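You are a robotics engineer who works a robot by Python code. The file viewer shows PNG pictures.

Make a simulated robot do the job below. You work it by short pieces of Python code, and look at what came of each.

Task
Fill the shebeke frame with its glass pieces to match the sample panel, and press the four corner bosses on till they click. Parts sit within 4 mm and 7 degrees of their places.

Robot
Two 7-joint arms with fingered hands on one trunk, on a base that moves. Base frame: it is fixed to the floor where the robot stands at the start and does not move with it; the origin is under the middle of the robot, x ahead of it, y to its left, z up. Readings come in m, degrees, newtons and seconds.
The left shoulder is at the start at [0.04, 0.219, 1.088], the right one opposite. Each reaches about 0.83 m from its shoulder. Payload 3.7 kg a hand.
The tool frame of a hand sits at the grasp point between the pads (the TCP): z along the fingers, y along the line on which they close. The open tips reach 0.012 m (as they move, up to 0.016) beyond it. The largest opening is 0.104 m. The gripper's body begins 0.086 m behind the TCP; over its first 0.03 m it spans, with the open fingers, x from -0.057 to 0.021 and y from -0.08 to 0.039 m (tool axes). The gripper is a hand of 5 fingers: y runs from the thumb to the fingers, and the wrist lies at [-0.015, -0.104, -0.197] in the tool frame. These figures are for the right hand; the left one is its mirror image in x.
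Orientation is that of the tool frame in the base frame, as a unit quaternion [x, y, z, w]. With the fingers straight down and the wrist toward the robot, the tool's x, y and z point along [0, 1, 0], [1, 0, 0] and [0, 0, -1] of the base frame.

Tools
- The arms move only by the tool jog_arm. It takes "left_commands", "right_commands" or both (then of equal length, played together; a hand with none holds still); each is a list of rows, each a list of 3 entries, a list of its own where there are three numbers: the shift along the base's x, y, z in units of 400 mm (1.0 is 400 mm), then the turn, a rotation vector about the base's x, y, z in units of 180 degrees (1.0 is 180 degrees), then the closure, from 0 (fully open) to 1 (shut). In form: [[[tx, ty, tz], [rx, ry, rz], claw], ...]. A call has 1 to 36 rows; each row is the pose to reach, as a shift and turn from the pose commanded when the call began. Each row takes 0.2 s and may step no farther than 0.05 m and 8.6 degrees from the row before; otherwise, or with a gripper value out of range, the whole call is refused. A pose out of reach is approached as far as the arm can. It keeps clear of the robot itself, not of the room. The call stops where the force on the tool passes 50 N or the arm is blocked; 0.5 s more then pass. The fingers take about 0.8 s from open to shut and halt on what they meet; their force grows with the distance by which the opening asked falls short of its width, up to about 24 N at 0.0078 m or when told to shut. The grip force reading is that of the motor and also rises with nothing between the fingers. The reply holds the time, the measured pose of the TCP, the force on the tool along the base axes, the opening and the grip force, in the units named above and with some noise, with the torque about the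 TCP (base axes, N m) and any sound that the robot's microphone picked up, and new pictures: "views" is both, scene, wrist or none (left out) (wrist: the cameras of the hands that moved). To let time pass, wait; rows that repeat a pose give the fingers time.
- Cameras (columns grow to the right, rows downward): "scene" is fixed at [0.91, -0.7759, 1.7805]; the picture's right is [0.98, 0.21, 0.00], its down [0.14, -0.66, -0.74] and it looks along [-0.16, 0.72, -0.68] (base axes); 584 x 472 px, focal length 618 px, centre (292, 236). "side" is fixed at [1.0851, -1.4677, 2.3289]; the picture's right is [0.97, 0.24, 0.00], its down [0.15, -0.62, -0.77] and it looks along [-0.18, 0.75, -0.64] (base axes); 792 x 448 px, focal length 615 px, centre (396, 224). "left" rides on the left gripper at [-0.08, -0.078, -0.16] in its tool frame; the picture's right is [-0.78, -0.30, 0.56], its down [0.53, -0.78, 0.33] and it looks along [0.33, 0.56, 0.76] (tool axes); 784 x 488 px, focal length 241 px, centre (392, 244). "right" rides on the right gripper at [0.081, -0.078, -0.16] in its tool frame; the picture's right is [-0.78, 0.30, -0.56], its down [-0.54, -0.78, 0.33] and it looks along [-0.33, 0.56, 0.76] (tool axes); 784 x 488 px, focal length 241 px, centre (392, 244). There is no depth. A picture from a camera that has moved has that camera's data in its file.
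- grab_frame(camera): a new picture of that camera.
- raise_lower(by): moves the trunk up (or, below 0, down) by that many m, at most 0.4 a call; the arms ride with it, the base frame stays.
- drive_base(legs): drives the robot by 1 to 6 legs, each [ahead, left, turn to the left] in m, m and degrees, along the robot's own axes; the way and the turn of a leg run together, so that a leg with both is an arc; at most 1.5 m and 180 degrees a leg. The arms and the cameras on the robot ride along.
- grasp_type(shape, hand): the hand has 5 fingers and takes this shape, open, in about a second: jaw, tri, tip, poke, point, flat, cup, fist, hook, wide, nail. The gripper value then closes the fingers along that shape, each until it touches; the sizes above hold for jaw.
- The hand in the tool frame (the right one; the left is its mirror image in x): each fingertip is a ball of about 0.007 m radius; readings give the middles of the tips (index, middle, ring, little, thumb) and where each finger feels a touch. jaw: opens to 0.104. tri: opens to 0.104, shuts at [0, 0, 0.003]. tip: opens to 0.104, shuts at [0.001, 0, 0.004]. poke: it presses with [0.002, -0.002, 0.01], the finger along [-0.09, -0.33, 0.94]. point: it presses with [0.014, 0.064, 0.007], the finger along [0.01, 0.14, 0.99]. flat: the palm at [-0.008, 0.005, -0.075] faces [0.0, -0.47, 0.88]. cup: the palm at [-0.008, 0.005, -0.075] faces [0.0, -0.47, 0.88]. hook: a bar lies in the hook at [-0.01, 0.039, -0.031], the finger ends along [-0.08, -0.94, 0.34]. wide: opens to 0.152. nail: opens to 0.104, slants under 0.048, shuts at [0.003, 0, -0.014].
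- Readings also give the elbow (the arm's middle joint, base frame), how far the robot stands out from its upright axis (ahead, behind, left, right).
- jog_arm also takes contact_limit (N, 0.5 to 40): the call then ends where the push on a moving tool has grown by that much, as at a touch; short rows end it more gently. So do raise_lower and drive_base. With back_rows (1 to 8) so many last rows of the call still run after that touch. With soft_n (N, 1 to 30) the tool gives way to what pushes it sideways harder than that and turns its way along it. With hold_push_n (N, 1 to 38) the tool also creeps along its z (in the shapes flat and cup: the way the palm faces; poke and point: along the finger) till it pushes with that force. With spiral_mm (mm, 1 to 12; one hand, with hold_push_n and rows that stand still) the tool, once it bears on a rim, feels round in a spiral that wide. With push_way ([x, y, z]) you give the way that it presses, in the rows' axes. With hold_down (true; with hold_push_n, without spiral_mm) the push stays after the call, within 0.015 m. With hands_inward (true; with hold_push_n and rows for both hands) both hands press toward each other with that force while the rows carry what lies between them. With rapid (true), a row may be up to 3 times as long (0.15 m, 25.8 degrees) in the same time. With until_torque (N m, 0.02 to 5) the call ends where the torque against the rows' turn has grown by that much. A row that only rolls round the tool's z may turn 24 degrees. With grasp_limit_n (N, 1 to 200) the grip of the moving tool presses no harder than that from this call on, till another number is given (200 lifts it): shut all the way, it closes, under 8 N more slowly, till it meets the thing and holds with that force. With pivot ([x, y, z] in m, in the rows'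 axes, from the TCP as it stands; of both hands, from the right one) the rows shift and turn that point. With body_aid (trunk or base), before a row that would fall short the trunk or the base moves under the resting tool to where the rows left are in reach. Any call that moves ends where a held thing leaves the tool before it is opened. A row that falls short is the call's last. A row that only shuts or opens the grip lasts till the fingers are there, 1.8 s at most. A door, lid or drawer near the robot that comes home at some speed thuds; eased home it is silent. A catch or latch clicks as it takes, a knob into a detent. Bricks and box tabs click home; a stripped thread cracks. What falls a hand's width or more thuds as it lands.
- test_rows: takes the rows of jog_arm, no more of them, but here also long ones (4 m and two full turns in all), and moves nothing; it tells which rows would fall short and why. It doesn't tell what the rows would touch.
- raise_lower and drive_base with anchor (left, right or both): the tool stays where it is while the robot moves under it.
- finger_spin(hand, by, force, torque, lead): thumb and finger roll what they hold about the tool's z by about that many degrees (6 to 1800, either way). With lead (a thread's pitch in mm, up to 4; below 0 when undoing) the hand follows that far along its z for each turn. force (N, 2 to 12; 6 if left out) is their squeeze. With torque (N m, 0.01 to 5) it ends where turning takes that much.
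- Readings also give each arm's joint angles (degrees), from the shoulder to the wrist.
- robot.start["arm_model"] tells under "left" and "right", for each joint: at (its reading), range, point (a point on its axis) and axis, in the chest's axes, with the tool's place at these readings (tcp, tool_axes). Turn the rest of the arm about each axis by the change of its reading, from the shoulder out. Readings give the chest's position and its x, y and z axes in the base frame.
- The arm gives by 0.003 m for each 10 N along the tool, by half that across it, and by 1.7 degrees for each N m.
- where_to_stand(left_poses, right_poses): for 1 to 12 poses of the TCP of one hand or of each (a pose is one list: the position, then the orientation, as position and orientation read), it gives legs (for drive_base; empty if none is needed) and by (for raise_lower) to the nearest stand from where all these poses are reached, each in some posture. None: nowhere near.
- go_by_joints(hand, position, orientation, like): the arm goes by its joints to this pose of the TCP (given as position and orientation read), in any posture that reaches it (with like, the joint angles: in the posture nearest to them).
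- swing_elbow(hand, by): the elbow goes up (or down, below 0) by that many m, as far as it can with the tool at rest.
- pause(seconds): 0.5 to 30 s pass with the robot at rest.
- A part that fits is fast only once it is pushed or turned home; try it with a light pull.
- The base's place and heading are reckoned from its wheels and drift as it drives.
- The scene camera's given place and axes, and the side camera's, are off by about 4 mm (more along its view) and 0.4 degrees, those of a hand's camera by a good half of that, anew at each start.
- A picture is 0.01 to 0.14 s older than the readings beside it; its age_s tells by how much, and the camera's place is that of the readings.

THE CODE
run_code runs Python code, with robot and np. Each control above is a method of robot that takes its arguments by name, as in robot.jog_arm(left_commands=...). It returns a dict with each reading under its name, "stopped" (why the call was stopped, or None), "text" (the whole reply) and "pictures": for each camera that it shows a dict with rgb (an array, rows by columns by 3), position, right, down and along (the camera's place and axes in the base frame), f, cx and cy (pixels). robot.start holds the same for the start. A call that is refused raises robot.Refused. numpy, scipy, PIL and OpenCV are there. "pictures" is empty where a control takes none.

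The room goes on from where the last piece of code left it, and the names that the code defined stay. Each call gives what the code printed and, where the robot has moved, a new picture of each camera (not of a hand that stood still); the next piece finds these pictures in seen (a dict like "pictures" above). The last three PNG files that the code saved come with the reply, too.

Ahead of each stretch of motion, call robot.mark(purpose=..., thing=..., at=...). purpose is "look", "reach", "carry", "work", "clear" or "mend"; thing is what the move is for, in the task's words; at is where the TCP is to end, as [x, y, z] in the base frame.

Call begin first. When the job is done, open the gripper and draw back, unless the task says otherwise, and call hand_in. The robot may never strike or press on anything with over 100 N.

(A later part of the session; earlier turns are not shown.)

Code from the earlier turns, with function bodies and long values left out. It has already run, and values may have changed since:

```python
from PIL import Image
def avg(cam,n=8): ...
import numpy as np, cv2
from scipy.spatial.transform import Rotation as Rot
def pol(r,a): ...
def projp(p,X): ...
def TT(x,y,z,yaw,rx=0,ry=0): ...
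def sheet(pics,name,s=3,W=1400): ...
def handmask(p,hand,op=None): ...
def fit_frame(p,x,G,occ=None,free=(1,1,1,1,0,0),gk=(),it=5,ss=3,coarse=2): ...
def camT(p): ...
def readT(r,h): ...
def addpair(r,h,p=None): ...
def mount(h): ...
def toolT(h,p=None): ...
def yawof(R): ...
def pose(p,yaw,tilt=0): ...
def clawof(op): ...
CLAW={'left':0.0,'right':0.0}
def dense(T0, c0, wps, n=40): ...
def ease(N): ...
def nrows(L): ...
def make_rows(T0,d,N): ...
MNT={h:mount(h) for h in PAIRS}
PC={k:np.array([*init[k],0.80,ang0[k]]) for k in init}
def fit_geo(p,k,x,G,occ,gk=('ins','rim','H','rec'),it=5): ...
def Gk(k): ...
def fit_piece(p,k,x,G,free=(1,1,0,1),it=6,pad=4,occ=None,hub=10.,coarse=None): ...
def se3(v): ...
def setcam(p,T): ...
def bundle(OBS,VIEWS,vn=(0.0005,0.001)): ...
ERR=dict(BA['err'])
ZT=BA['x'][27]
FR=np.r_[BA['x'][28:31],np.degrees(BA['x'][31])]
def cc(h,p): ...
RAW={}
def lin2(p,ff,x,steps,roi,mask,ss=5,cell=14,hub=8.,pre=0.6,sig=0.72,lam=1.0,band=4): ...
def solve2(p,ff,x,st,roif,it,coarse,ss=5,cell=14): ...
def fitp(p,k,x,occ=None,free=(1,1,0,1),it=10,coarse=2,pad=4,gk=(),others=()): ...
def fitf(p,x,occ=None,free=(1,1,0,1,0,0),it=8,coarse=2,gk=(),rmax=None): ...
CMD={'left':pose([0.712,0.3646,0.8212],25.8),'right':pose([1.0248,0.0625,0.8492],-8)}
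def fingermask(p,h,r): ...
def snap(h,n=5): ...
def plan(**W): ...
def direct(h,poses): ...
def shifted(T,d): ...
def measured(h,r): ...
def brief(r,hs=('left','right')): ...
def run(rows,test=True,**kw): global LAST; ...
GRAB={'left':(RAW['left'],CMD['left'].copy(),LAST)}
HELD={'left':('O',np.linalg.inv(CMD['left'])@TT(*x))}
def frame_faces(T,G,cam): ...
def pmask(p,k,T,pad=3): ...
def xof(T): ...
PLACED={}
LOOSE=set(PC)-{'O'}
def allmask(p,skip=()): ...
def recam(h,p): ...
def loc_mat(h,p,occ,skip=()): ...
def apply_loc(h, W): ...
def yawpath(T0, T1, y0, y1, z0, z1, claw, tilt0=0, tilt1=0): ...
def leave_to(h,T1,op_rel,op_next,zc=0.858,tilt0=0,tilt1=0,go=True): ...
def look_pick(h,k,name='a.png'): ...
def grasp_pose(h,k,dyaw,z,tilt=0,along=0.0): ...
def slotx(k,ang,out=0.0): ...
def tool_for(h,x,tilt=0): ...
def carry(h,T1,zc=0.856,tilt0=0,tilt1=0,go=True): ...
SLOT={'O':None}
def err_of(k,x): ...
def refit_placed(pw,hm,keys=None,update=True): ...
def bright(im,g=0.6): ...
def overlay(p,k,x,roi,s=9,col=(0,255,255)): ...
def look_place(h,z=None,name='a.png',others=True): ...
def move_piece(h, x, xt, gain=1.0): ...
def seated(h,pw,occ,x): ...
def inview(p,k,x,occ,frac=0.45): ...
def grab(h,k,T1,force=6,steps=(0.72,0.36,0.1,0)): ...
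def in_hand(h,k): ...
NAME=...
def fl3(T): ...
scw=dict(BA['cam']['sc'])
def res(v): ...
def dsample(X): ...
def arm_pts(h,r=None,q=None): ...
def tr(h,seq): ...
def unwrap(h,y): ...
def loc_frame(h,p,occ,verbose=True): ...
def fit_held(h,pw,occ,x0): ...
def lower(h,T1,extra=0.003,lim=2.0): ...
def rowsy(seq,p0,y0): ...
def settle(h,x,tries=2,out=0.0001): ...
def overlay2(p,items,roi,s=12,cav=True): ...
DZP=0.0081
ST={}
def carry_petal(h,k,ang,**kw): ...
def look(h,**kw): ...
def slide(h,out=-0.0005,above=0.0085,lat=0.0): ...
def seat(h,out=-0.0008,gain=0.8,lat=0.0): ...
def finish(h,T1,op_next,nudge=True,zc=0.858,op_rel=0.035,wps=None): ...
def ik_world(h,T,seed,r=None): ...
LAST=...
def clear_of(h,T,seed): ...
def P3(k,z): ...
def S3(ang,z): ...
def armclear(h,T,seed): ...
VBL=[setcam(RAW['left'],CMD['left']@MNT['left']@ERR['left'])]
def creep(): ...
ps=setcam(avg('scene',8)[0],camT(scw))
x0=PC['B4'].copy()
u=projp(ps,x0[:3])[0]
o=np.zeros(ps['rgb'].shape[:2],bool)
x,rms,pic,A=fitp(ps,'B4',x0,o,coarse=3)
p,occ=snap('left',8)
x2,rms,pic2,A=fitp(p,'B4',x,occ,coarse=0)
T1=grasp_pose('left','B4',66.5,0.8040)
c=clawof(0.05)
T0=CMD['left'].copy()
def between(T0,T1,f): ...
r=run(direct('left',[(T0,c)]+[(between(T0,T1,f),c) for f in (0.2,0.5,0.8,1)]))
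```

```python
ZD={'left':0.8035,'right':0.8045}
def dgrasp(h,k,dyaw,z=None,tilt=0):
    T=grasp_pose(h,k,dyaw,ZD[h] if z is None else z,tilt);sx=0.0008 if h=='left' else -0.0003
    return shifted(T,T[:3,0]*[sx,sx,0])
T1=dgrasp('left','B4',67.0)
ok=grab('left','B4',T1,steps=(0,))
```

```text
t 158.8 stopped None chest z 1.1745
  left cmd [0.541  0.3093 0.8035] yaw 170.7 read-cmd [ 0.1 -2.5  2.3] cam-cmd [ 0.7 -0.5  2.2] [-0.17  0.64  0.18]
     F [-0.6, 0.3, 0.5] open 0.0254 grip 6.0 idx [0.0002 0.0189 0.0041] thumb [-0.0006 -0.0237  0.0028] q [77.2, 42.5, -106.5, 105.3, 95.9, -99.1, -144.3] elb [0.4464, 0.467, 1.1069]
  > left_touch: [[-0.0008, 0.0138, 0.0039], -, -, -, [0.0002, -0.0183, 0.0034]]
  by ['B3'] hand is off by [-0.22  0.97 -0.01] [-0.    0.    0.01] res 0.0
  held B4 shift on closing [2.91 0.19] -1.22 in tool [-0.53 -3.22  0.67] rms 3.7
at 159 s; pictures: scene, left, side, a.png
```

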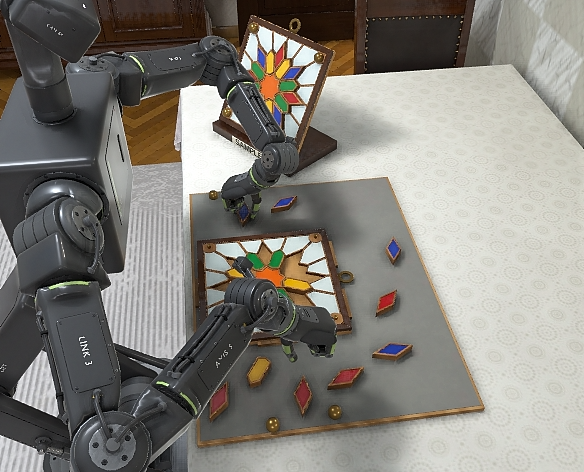

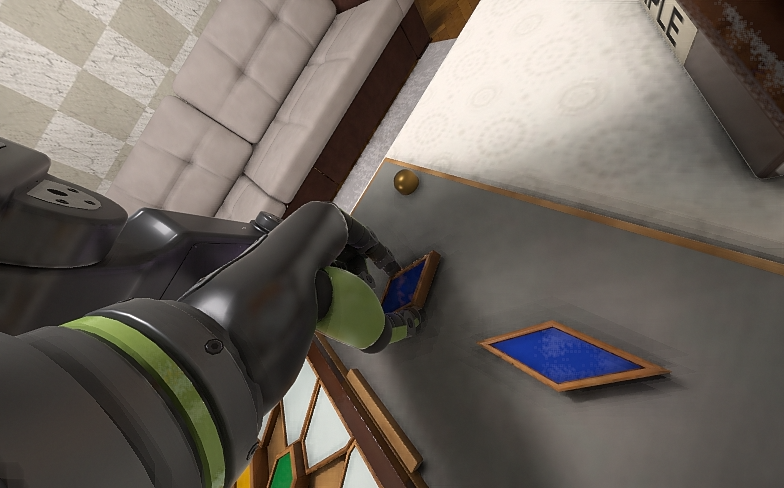

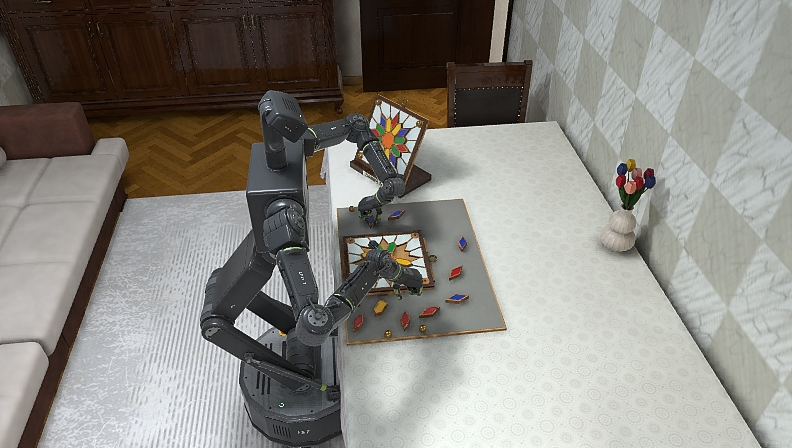

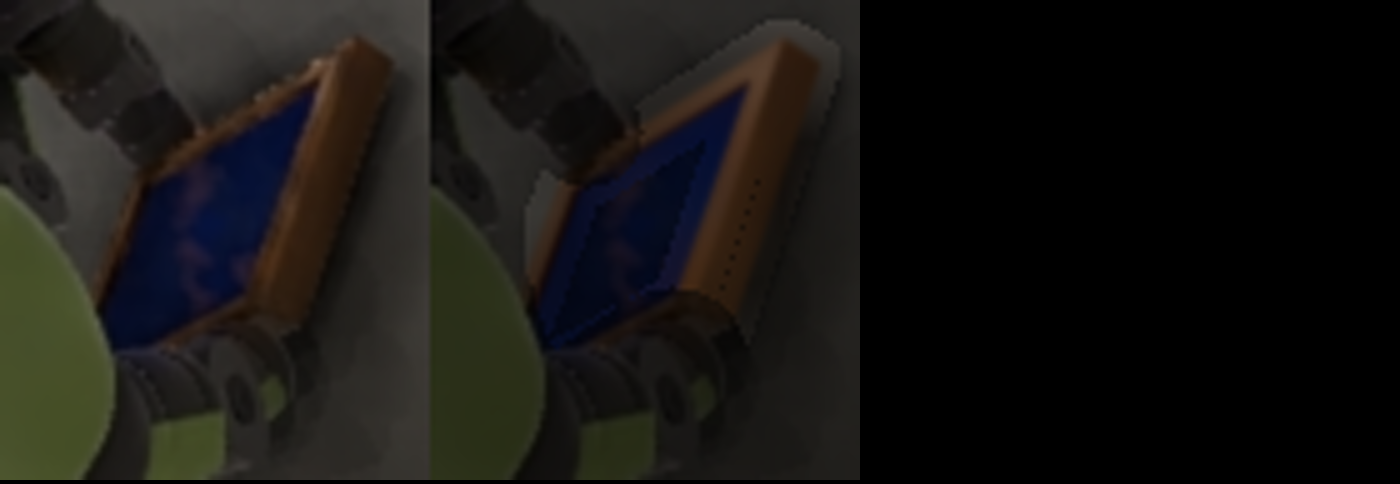

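```python
def carry_diamond(h,k,ang,force=3,tilt0=0,tilt1=0,**kw):
    SLOT[k]=ang;xh=slotx(k,ang,0.005);xh[2]+=0.018
    T1=tool_for(h,xh,tilt1);print('to',fl3(T1),yawof(T1[:3,:3]))
    xe=slotx(k,ang);xe[2]+=0.011
    robot.mark(purpose='carry',thing=NAME[k[0]],at=fl3(tool_for(h,xe)))
    r=run(carry(h,T1,go=False,tilt0=tilt0,tilt1=tilt1,**kw),grasp_limit_n=force)
    if r is None or r['stopped']: return None
    return look(h)
x=carry_diamond('left','B4',135)
```

```text
to [0.5781, 0.1323, 0.8314] -136.13264680887337
t 161.4 stopped None chest z 1.1766
  left cmd [0.5781 0.1323 0.8314] yaw -136.1 read-cmd [-0.6 -2.9  3.8] cam-cmd [-1.3 -2.4  1.9] [-0.31  0.41  0.08]
     F [0.0, -0.2, 0.1] open 0.0265 grip 3.0 idx [0.0003 0.0199 0.0042] thumb [-0.0006 -0.0237  0.0028] q [74.1, 30.9, -98.1, 105.6, 110.6, -73.9, -88.3] elb [0.4912, 0.4224, 1.0876]
  > left_touch: [[0.0001, 0.0145, 0.0044], -, -, -, [0.0001, -0.0173, 0.0027]]
  frame seen off by [ 2.27  1.66 -1.1 ] [-0.03  0.44 -0.76] rms 7.4
  held B4 out/left/turn [6.83 2.85 0.03] above seat 19.5 lowest over white 13.3 | vs grasp [-0.82 -0.46] [ 0.   -0.06] rms 6.6
   laid O out/left/turn [-0.99 -0.37  0.16] was [-0.99  0.73  0.09] rms 5.0
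   laid G4 out/left/turn [ 1.73 -0.2  -0.03] was [ 0.9  -0.41 -0.11] rms 6.2
   laid G2 out/left/turn [ 0.65  0.01 -0.12] was [ 1.34 -0.41  0.34] rms 5.3
   laid Y2 out/left/turn [-0.4   0.18 -2.05] was [-0.63  0.39 -1.78] rms 5.3
   laid G1 out/left/turn [-0.11 -0.   -0.12] was [-0.16 -0.12 -0.08] rms 4.9
at 161 s; pictures: scene, left, side, a.png
```

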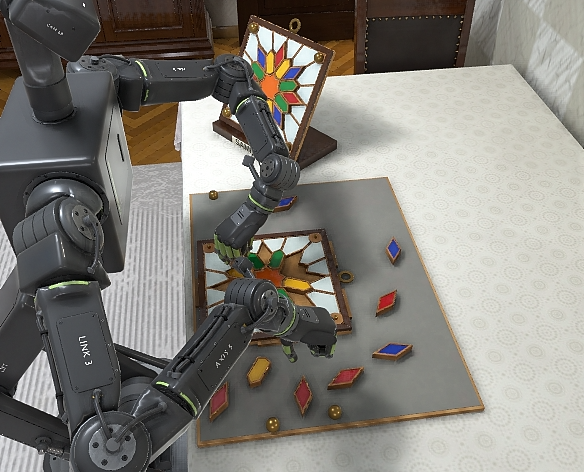

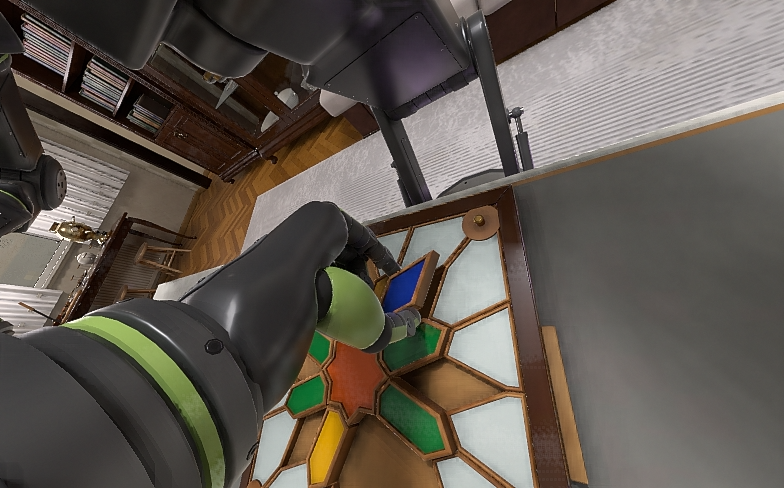

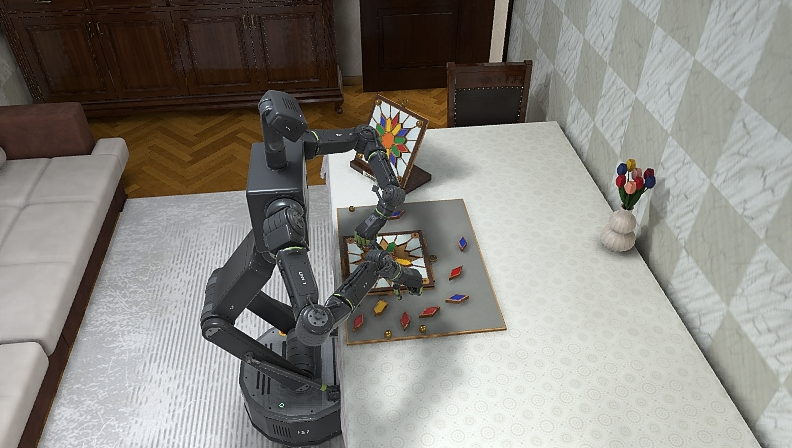

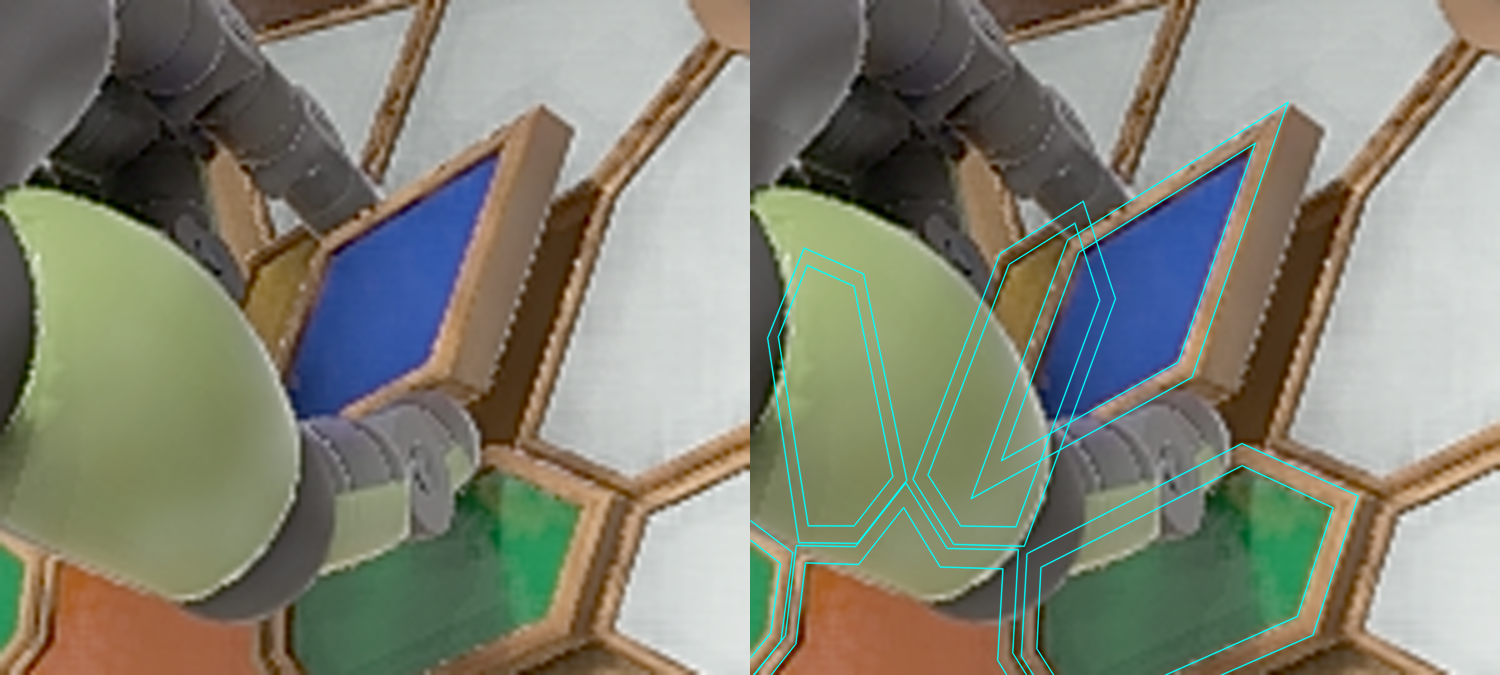

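```python
def dslide(h,out=-0.0006,above=0.0113,lat=0.0,**kw):
    x=ST[h][0];k=HELD[h][0];e=err_of(k,x);o0=e[0]/1000
    def at(o,a):
        t=slotx(k,SLOT[k],o);t[2]+=a;t[:2]+=pol(lat,t[3]+90);return move_piece(h,x,t)
    a0=x[2]-FR[2]-DZP
    r=run(direct(h,[(at(max(0.004,o0-0.0015),max(0.0165,a0-0.0025)),1),(at(0.0035,0.014),1),(at(0.002,above+0.0008),1),(at(out,above+0.0003),1),(at(out,above),1)]),**kw)
    return look(h)
x=dslide('left')
```

```text
t 162.5 stopped None chest z 1.1762
  left cmd [0.584  0.1304 0.8247] yaw -136.1 read-cmd [ 0.9 -1.5  4.3] cam-cmd [ 0.4 -1.1  4.3] [-0.13  0.34  0.07]
     F [-2.1, 1.4, 6.9] open 0.0274 grip 2.5 idx [0.0003 0.0199 0.0042] thumb [-0.0029 -0.023   0.0032] q [73.6, 29.7, -98.0, 103.2, 110.4, -74.3, -89.2] elb [0.4969, 0.4178, 1.0842]
  > left_touch: [[0.0005, 0.0139, 0.0043], -, -, -, [-0.005, -0.0228, 0.0091]]
  frame seen off by [ 0.61  0.48 -1.54] [-0.09  0.29 -0.44] rms 7.8
  held B4 out/left/turn [1.77 0.83 0.09] above seat 13.0 lowest over white 3.4 | vs grasp [-2.78  0.19] [ 0.   -5.41] rms 8.1
   laid O out/left/turn [-0.87 -0.5   0.07] was [-0.99 -0.37  0.16] rms 4.4
   laid G4 out/left/turn [ 1.75 -0.18 -0.44] was [ 1.73 -0.2  -0.03] rms 6.1
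   laid G2 out/left/turn [ 0.08 -0.06 -0.07] was [ 0.65  0.01 -0.12] rms 6.0
   laid Y2 out/left/turn [-0.49  0.16 -2.13] was [-0.4   0.18 -2.05] rms 6.1
   laid G1 out/left/turn [-0.34 -0.01 -0.31] was [-0.11 -0.   -0.12] rms 4.7
at 163 s; pictures: scene, left, side, a.png
```

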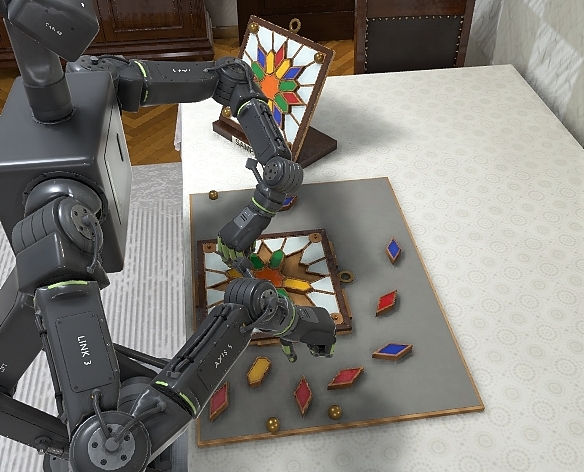

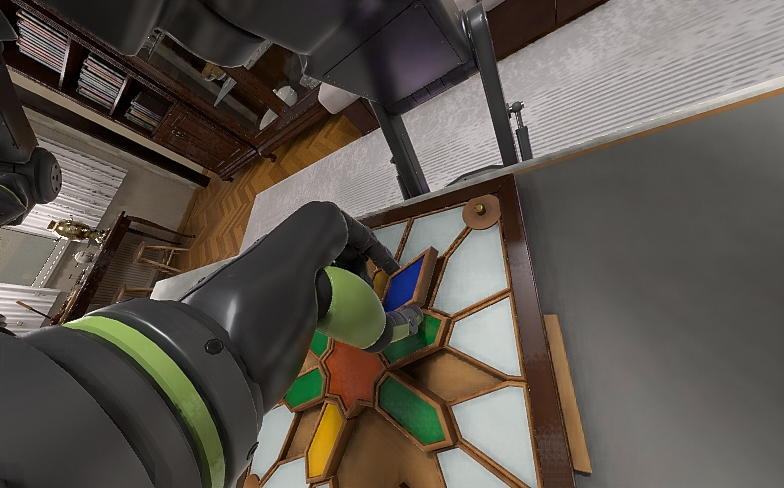

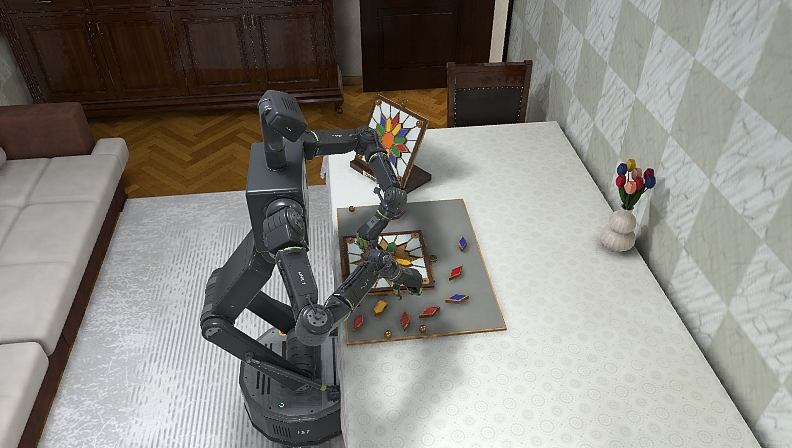

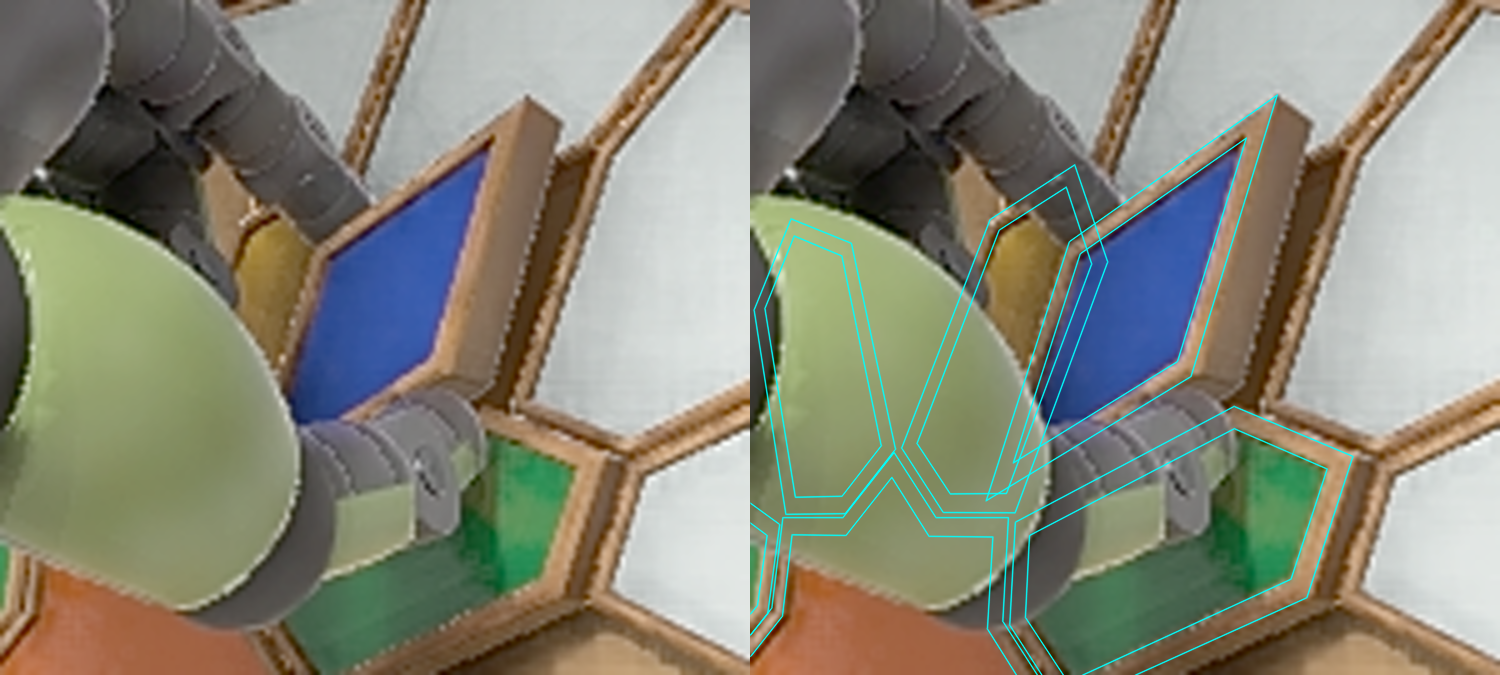

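```python
T1=shifted(CMD['left'],[0,0,0.0032])
r=run(direct('left',[(T1,1),(T1,1)]))
x=look('left')
```

```text
t 163.0 stopped None chest z 1.1756
  left cmd [0.5835 0.13   0.8296] yaw -136.0 read-cmd [ 2.7 -1.8 -0. ] cam-cmd [ 1.   0.2 -0.8] [-0.19  0.35 -0.16]
     F [-1.2, 0.7, 2.6] open 0.0272 grip 3.4 idx [0.0003 0.0199 0.0042] thumb [-0.0002 -0.0232  0.0034] q [73.6, 29.8, -97.9, 103.1, 110.5, -74.3, -89.4] elb [0.4969, 0.4178, 1.0842]
  > left_touch: [[0.0002, 0.0144, 0.0037], -, -, -, [-0.001, -0.0215, 0.0067]]
  frame seen off by [-0.94 -0.33  2.73] [ 0.04  0.29 -0.37] rms 7.4
  held B4 out/left/turn [-0.85  0.25  0.05] above seat 13.6 lowest over white 7.0 | vs grasp [-1.23 -0.91] [ 0.   -0.73] rms 6.6
   laid O out/left/turn [-0.76 -0.64 -0.07] was [-0.87 -0.5   0.07] rms 4.9
   laid G4 out/left/turn [ 1.69 -0.21 -0.22] was [ 1.75 -0.18 -0.44] rms 5.9
   laid Y2 out/left/turn [-0.32  0.12 -2.09] was [-0.49  0.16 -2.13] rms 5.6
   laid G1 out/left/turn [-0.11 -0.   -0.08] was [-0.34 -0.01 -0.31] rms 4.4
at 163 s; pictures: scene, side, a.png
```

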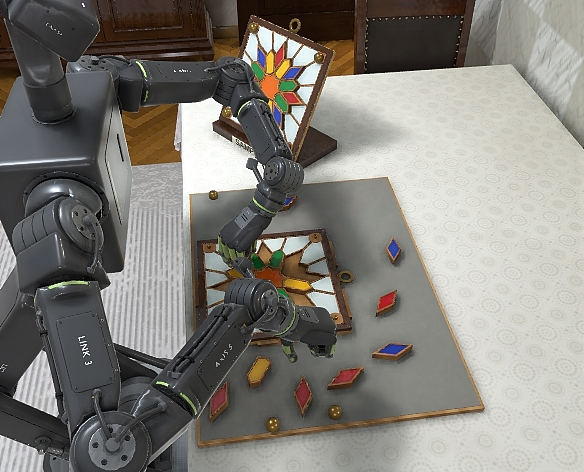

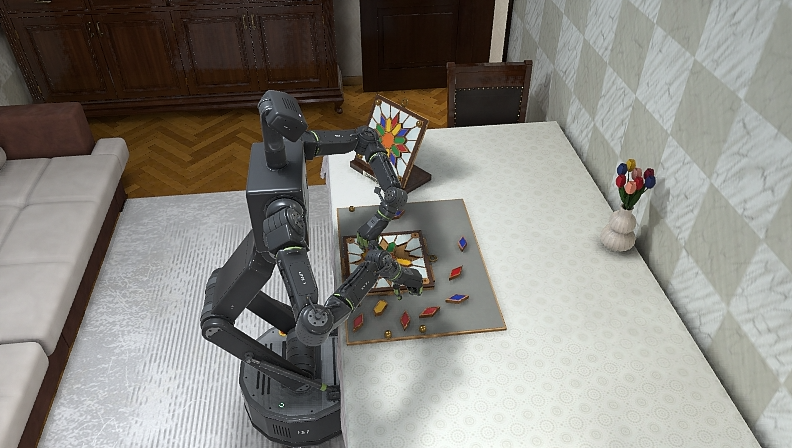

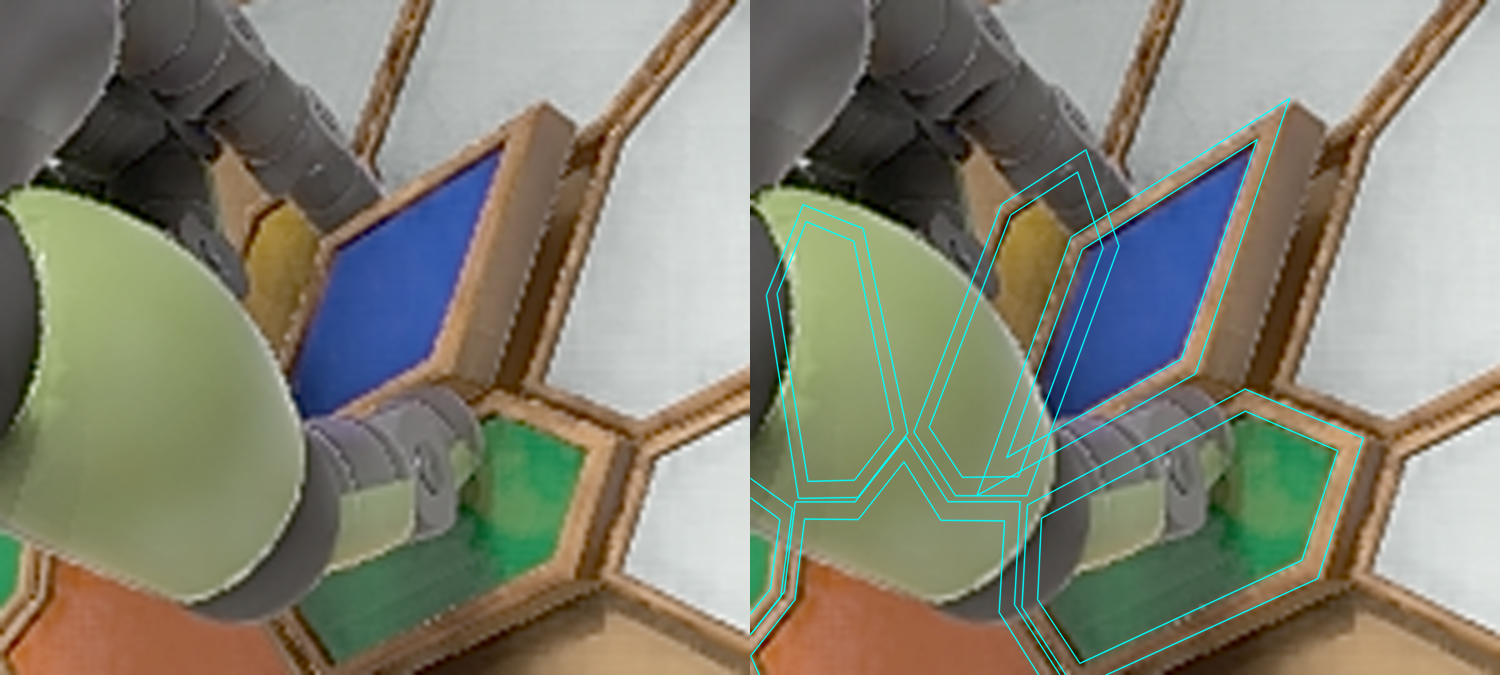

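```python
def in_tool(h,k,raw,r,free=(1,1,1,1,0,0),x0=None,n=2):
    Tc=pose([0,0,0],0);p=setcam(raw,Tc@MNT[h]@ERR[h]);occ=fingermask(p,h,r)
    x=xof(Tc@HELD[h][1]) if x0 is None else x0
    for i in range(n): x,rms,pic,A=fitp(p,k,x,occ,free=free,coarse=0,pad=1,it=12)
    Tl=np.linalg.inv(Tc)@TT(*x);return np.round(Tl[:3,3]*1000,2),np.round(x[3:],2),round(rms,2),pic
now=avg('left',16)[0];pics=[]
for free in [(1,1,0,1,0,0),(1,1,1,1,0,0),(1,1,1,1,1,1)]:
    for raw,r in [(GRAB['left'][0],GRAB['left'][2]),(now,LAST)]:
        o=in_tool('left','B4',raw,r,free);print(free,o[:3]);pics.append(o[3])
a=bright(GRAB['left'][0]['rgb'][235:345,360:460],0.5);b=now['rgb'][235:345,360:460]
Image.fromarray(cv2.resize(np.hstack([a,b]),None,fx=8,fy=8,interpolation=cv2.INTER_CUBIC)).save('a.png');sheet(pics[-2:],'b.png',5)
```

```text
(1, 1, 0, 1, 0, 0) (array([-0.49, -3.22,  0.67]), array([-68.35,  -0.  ,  -0.  ]), 3.93)
(1, 1, 0, 1, 0, 0) (array([-0.43, -1.89,  0.67]), array([-67.71,  -0.  ,  -0.  ]), 6.67)
(1, 1, 1, 1, 0, 0) (array([-0.73, -3.68,  0.09]), array([-67.92,  -0.  ,  -0.  ]), 3.96)
(1, 1, 1, 1, 0, 0) (array([ 0.34, -0.16,  3.63]), array([-67.95,  -0.  ,  -0.  ]), 6.51)
(1, 1, 1, 1, 1, 1) (array([-0.79, -3.4 ,  0.05]), array([-68.52,  -1.1 ,  -0.42]), 3.97)
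(1, 1, 1, 1, 1, 1) (array([-0.85, -1.41,  0.63]), array([-67.65,  -1.66,   0.87]), 7.08)
at 163 s; pictures: a.png, b.png
```

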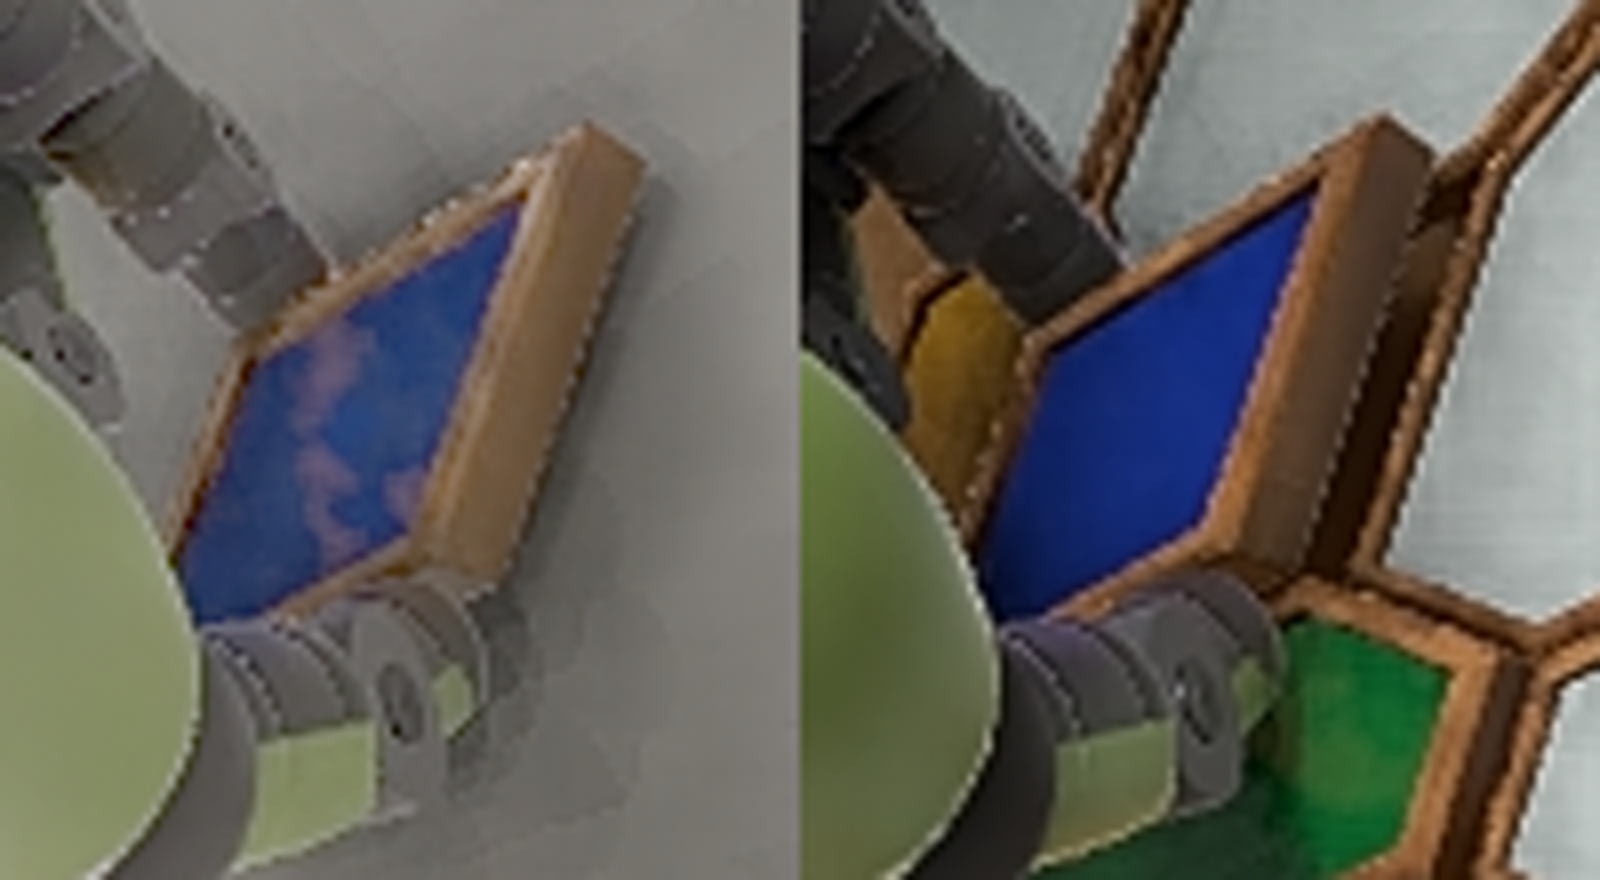

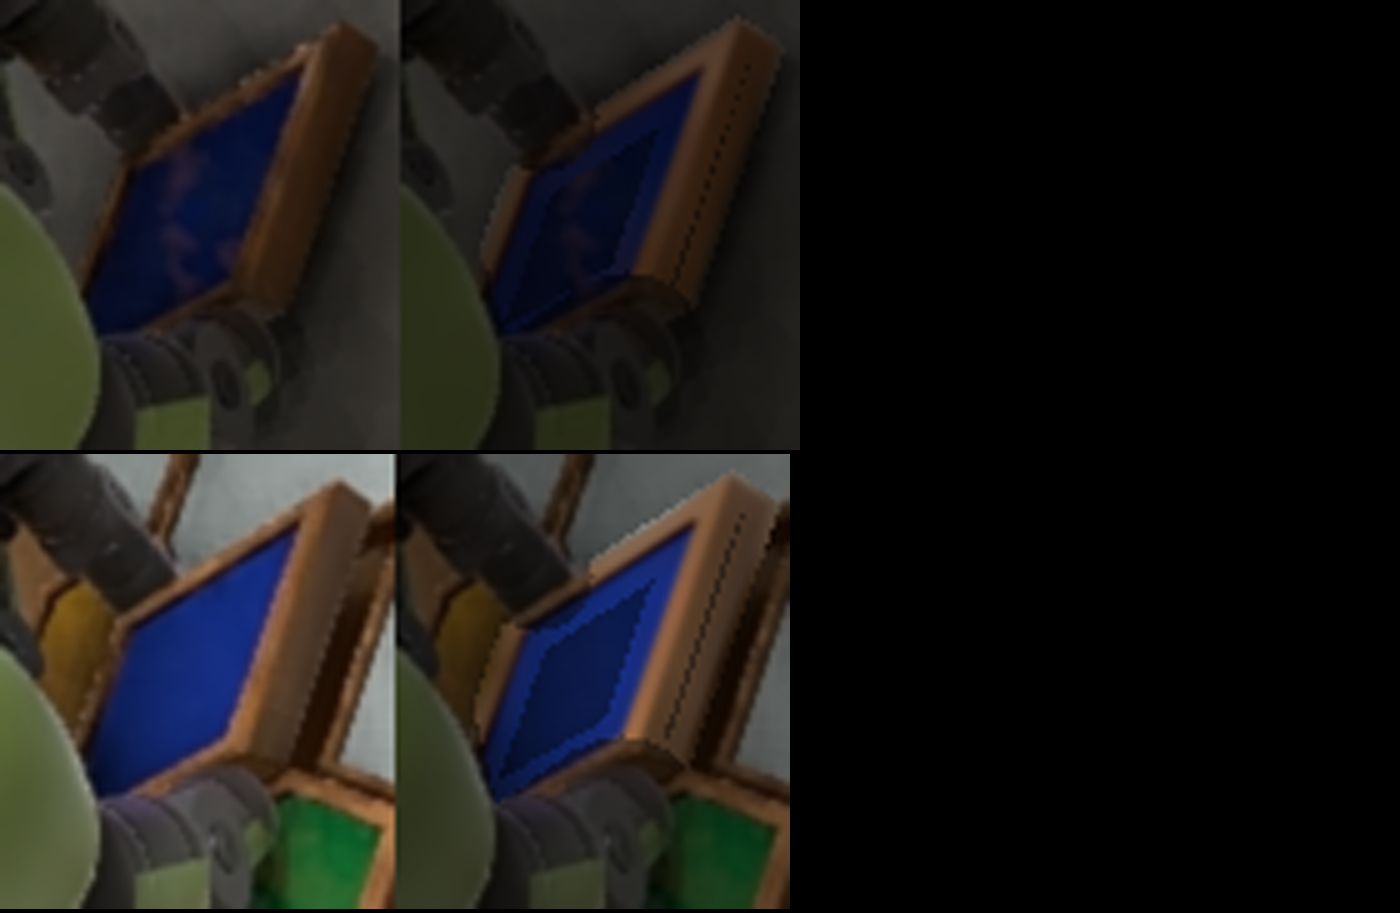

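```python
def dcheck(h,k,name='a.png'):
    p,occ=snap(h,8);W,_=loc_frame(h,p,occ|pmask(p,k,TT(*slotx(k,SLOT[k])),6));pw=setcam(p,W@camT(p));apply_loc(h,W)
    x0=slotx(k,SLOT[k]);nb=np.zeros_like(occ)
    xs,rms,pic,A=fitp(pw,k,x0,occ,pad=-1,coarse=0,it=12)
    x6,rms6,pic6,A=fitp(pw,k,np.r_[xs,0,0],occ,free=(1,1,1,1,1,1),pad=-1,coarse=0,it=12)
    print('  as seated',err_of(k,xs),'rms %.1f'%rms,'| free',err_of(k,x6[:4]),'dz %.1f'%((x6[2]-x0[2])*1000),np.round(x6[4:],1),'rms %.1f'%rms6)
    u=projp(pw,x0[:3])[0].astype(int);roi=[max(0,u[0]-60),max(0,u[1]-60),u[0]+60,u[1]+60]
    Image.fromarray(overlay2(pw,[(k,TT(*x0))],np.array(roi),s=6,cav=False)).save(name)
    return xs,pw,occ
T1=shifted(CMD['left'],[0,0,0.001])
r=run(direct('left',[(T1,clawof(0.042))]))
hb=HELD.pop('left')
xs,pw,occ=dcheck('left','B4')
```

```text
t 163.7 stopped None chest z 1.1757
  left cmd [0.5845 0.1305 0.828 ] yaw -136.1 read-cmd [ 2.5 -1.6  2.1] cam-cmd [ 0.2 -1.   1.6] [-0.32  0.48 -0.01]
     F [-0.3, -0.1, -0.5] open 0.0321 grip 0.0 idx [0.0005 0.0229 0.0045] thumb [-0.0003 -0.0276  0.0038] q [73.6, 29.7, -97.8, 103.1, 110.7, -74.4, -89.4] elb [0.4965, 0.4201, 1.0859]
  frame seen off by [-0.32  1.    0.12] [ 0.01  0.44 -0.55] rms 7.5
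  as seated [-1.07  0.48 -0.52] rms 7.7 | free [-1.85  2.14 -0.85] dz -2.9 [ 2.6 -0.3] rms 7.2
at 164 s; pictures: scene, left, side, a.png
```

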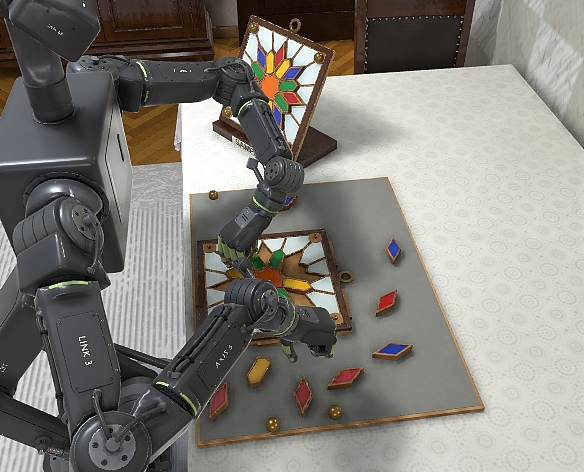

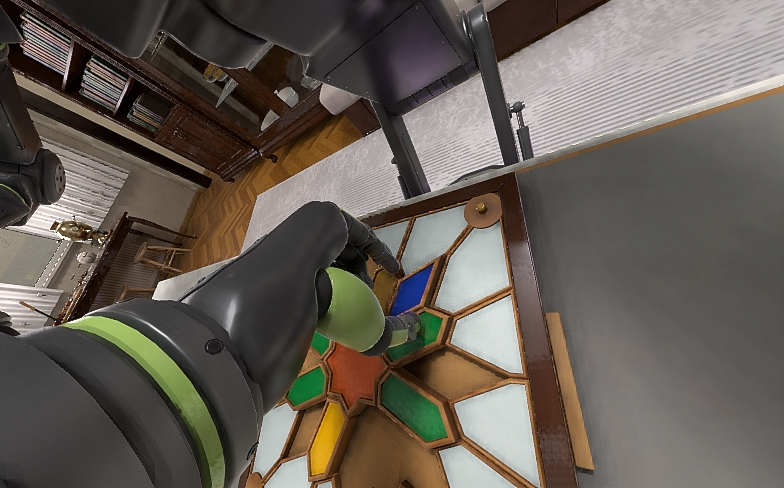

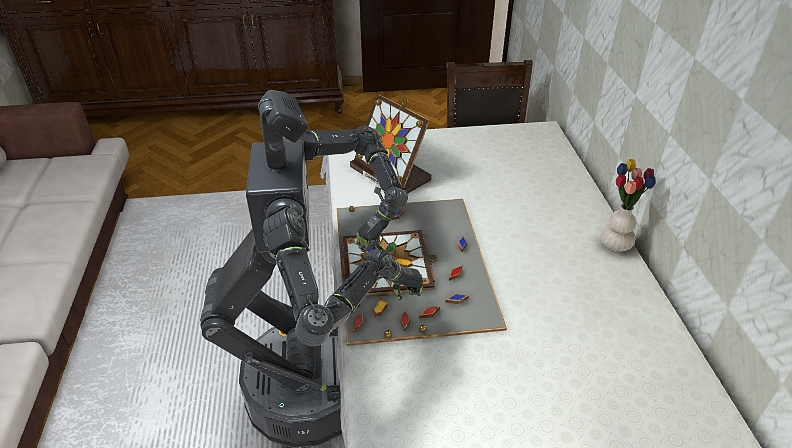

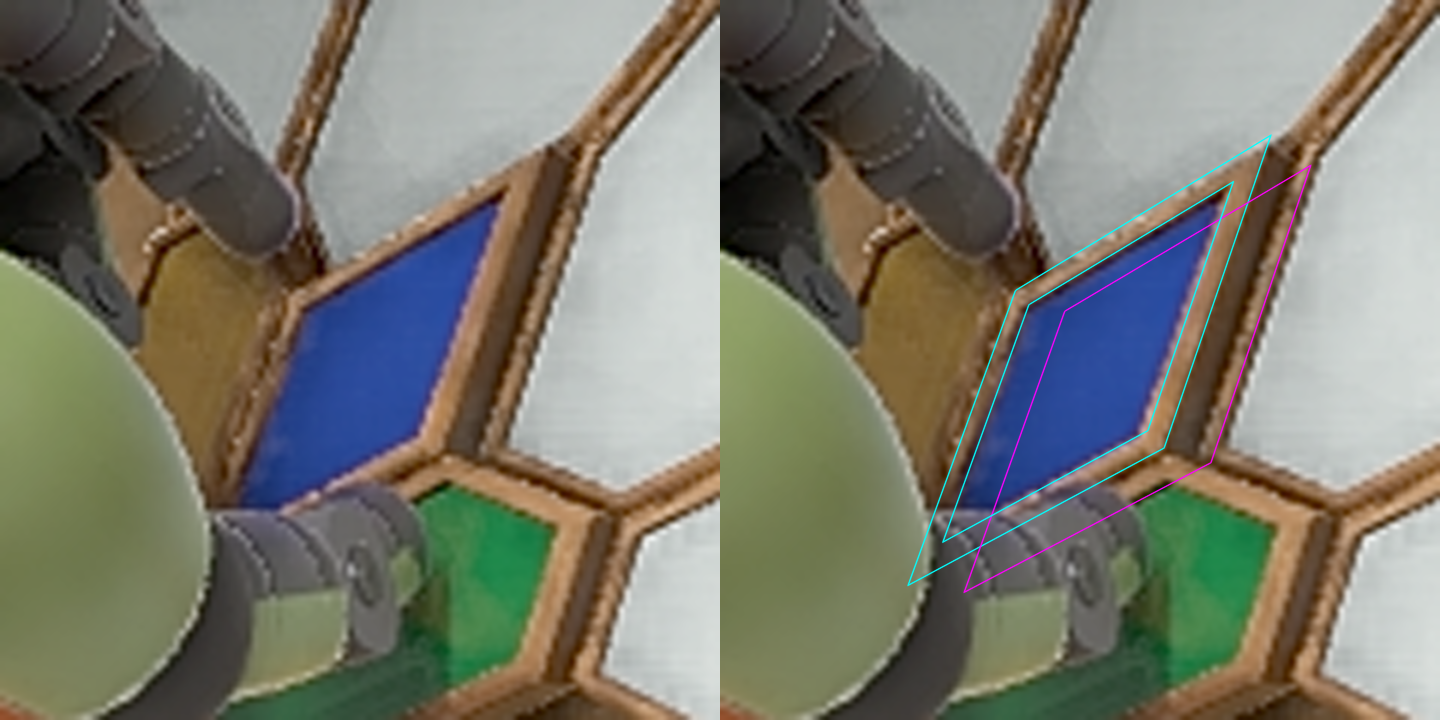

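```python
PLACED['B4']=xs
def go_hover(h,k,dyaw,outer=None,op=0.044,tilt0=0,tilt1=0,zc=0.858,thing=None):
    if outer is not None and abs((PC[k][3]-outer+180)%360-180)>90: PC[k][3]=(PC[k][3]+360)%360-180
    T1=dgrasp(h,k,dyaw,0.828,tilt1) if k[0] in 'RB' else grasp_pose(h,k,dyaw,0.828,tilt1)
    robot.mark(purpose='reach',thing=NAME[k[0]],at=fl3(shifted(T1,[0,0,-0.024])))
    rows=leave_to(h,T1,(1-CLAW[h])*0.104,op,zc=zc,tilt0=tilt0,tilt1=tilt1,go=False);R_=rows[h+'_commands']
    if np.abs(R_[0][0]).max()<1e-9 and np.abs(R_[0][1]).max()<1e-9: R_.pop(0)
    r=run(rows)
    if r is not None and not r['stopped']: look_pick(h,k)
    return r
print(clawof(0.042),(1-CLAW['left'])*0.104)
r=go_hover('left','B3',67.0,outer=-128)
```

```text
0.596153846153846 0.04200000000000001
t 167.1 stopped None chest z 1.175
  left cmd [0.6314 0.3697 0.828 ] yaw -61.7 read-cmd [-0.3 -0.7  0.4] cam-cmd [-0.4 -0.1 -0. ] [-0.18 -0.19 -0.19]
     F [-0.1, -0.6, 0.3] open 0.0411 grip 0.1 idx [0.0003 0.0275 0.0043] thumb [ 0.0002 -0.03    0.003 ] q [71.4, 66.4, -93.6, 96.3, 116.9, -50.6, -69.0] elb [0.3188, 0.5046, 1.1179]
  by ['R1', 'R2', 'R3'] hand is off by [-1.85 -1.31  0.44] [-0.14  0.01 -0.01] res 0.16
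   B3 [   0.6311    0.368     0.8028 -128.9812] moved [ 0.4 -1.3] -0.3 rms 4.9
at 167 s; pictures: scene, left, side, a.png
```

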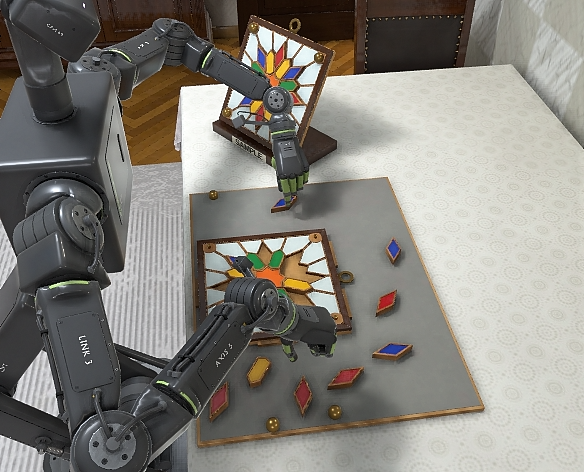

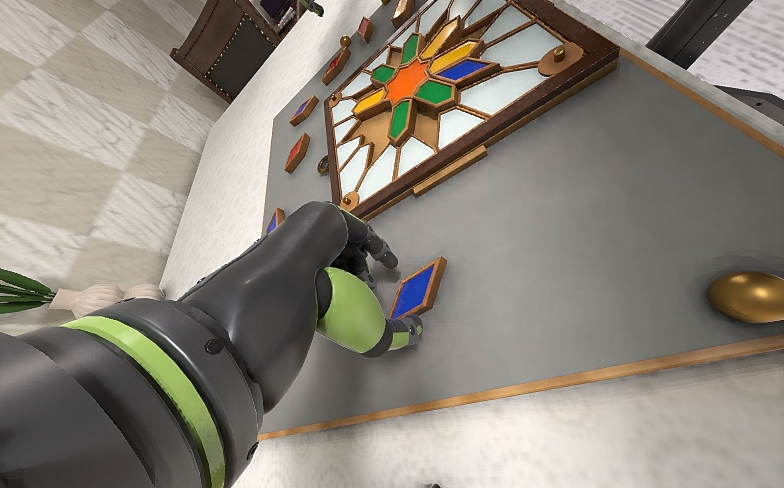

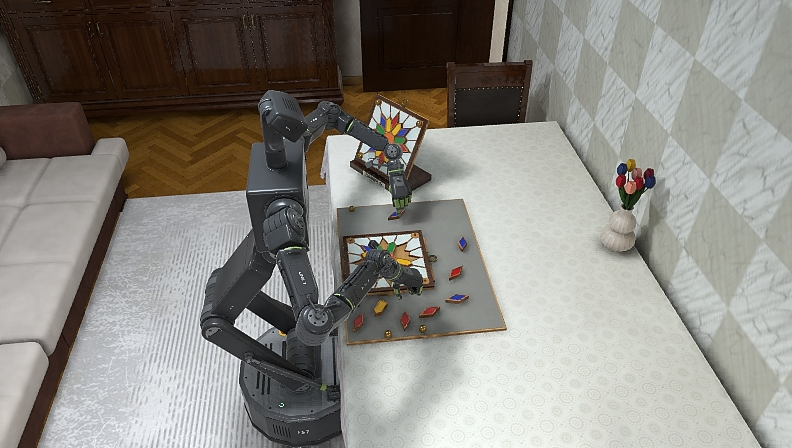

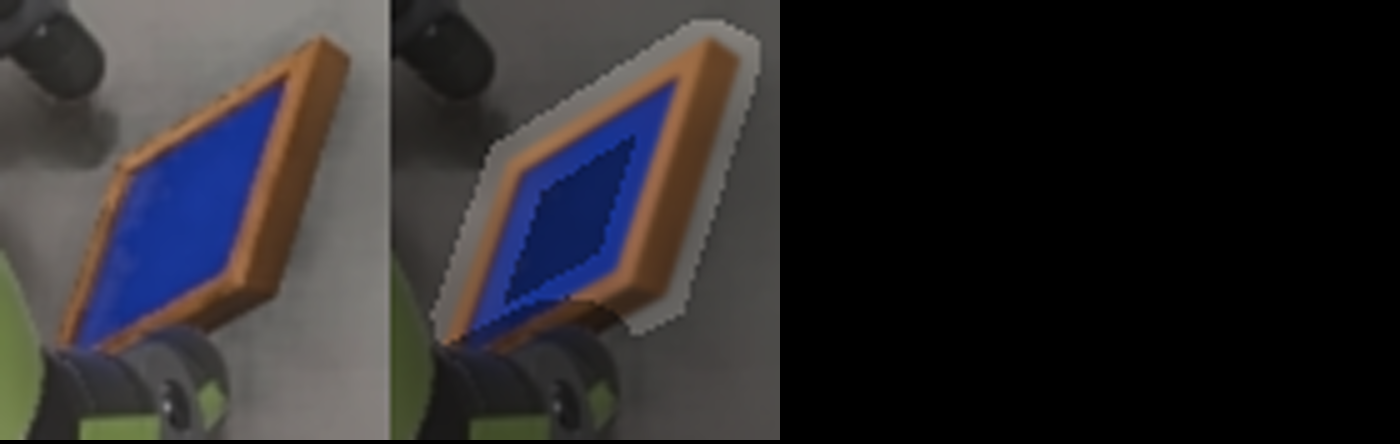

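```python
VBL.append(setcam(RAW['left'],CMD['left']@MNT['left']@ERR['left']))
ZD={'left':0.8047,'right':0.8057}
def dgrab(h,k,dyaw,tilt=0,force=4):
    T1=dgrasp(h,k,dyaw,tilt=tilt);T1=shifted(T1,T1[:3,1]*[0.001,0.001,0])
    return grab(h,k,T1,force=force)
ok=dgrab('left','B3',67.5)
```

```text
t 169.7 stopped None chest z 1.175
  left cmd [0.6323 0.3675 0.8047] yaw -61.5 read-cmd [1.4 0.4 1.2] cam-cmd [ 0.5  1.1 -0.4] [-0.22 -0.13  0.16]
     F [-0.1, -0.8, -0.5] open 0.0267 grip 4.0 idx [-0.0006  0.0178  0.0036] thumb [ 0.     -0.0241  0.0028] q [68.6, 64.6, -93.7, 93.8, 116.8, -48.3, -70.7] elb [0.3298, 0.504, 1.1088]
  > left_touch: [[0.0001, 0.0129, 0.0041], -, -, -, [0.0001, -0.0175, 0.0032]]
  by ['B1', 'R1', 'R2', 'R3'] hand is off by [-0.2   0.83  0.2 ] [-0.23  0.02  0.24] res 0.29
  held B3 shift on closing [-1.09  1.14] 0.14 in tool [-1.42 -1.71  2.07] rms 5.1
at 170 s; pictures: scene, left, side, a.png
```

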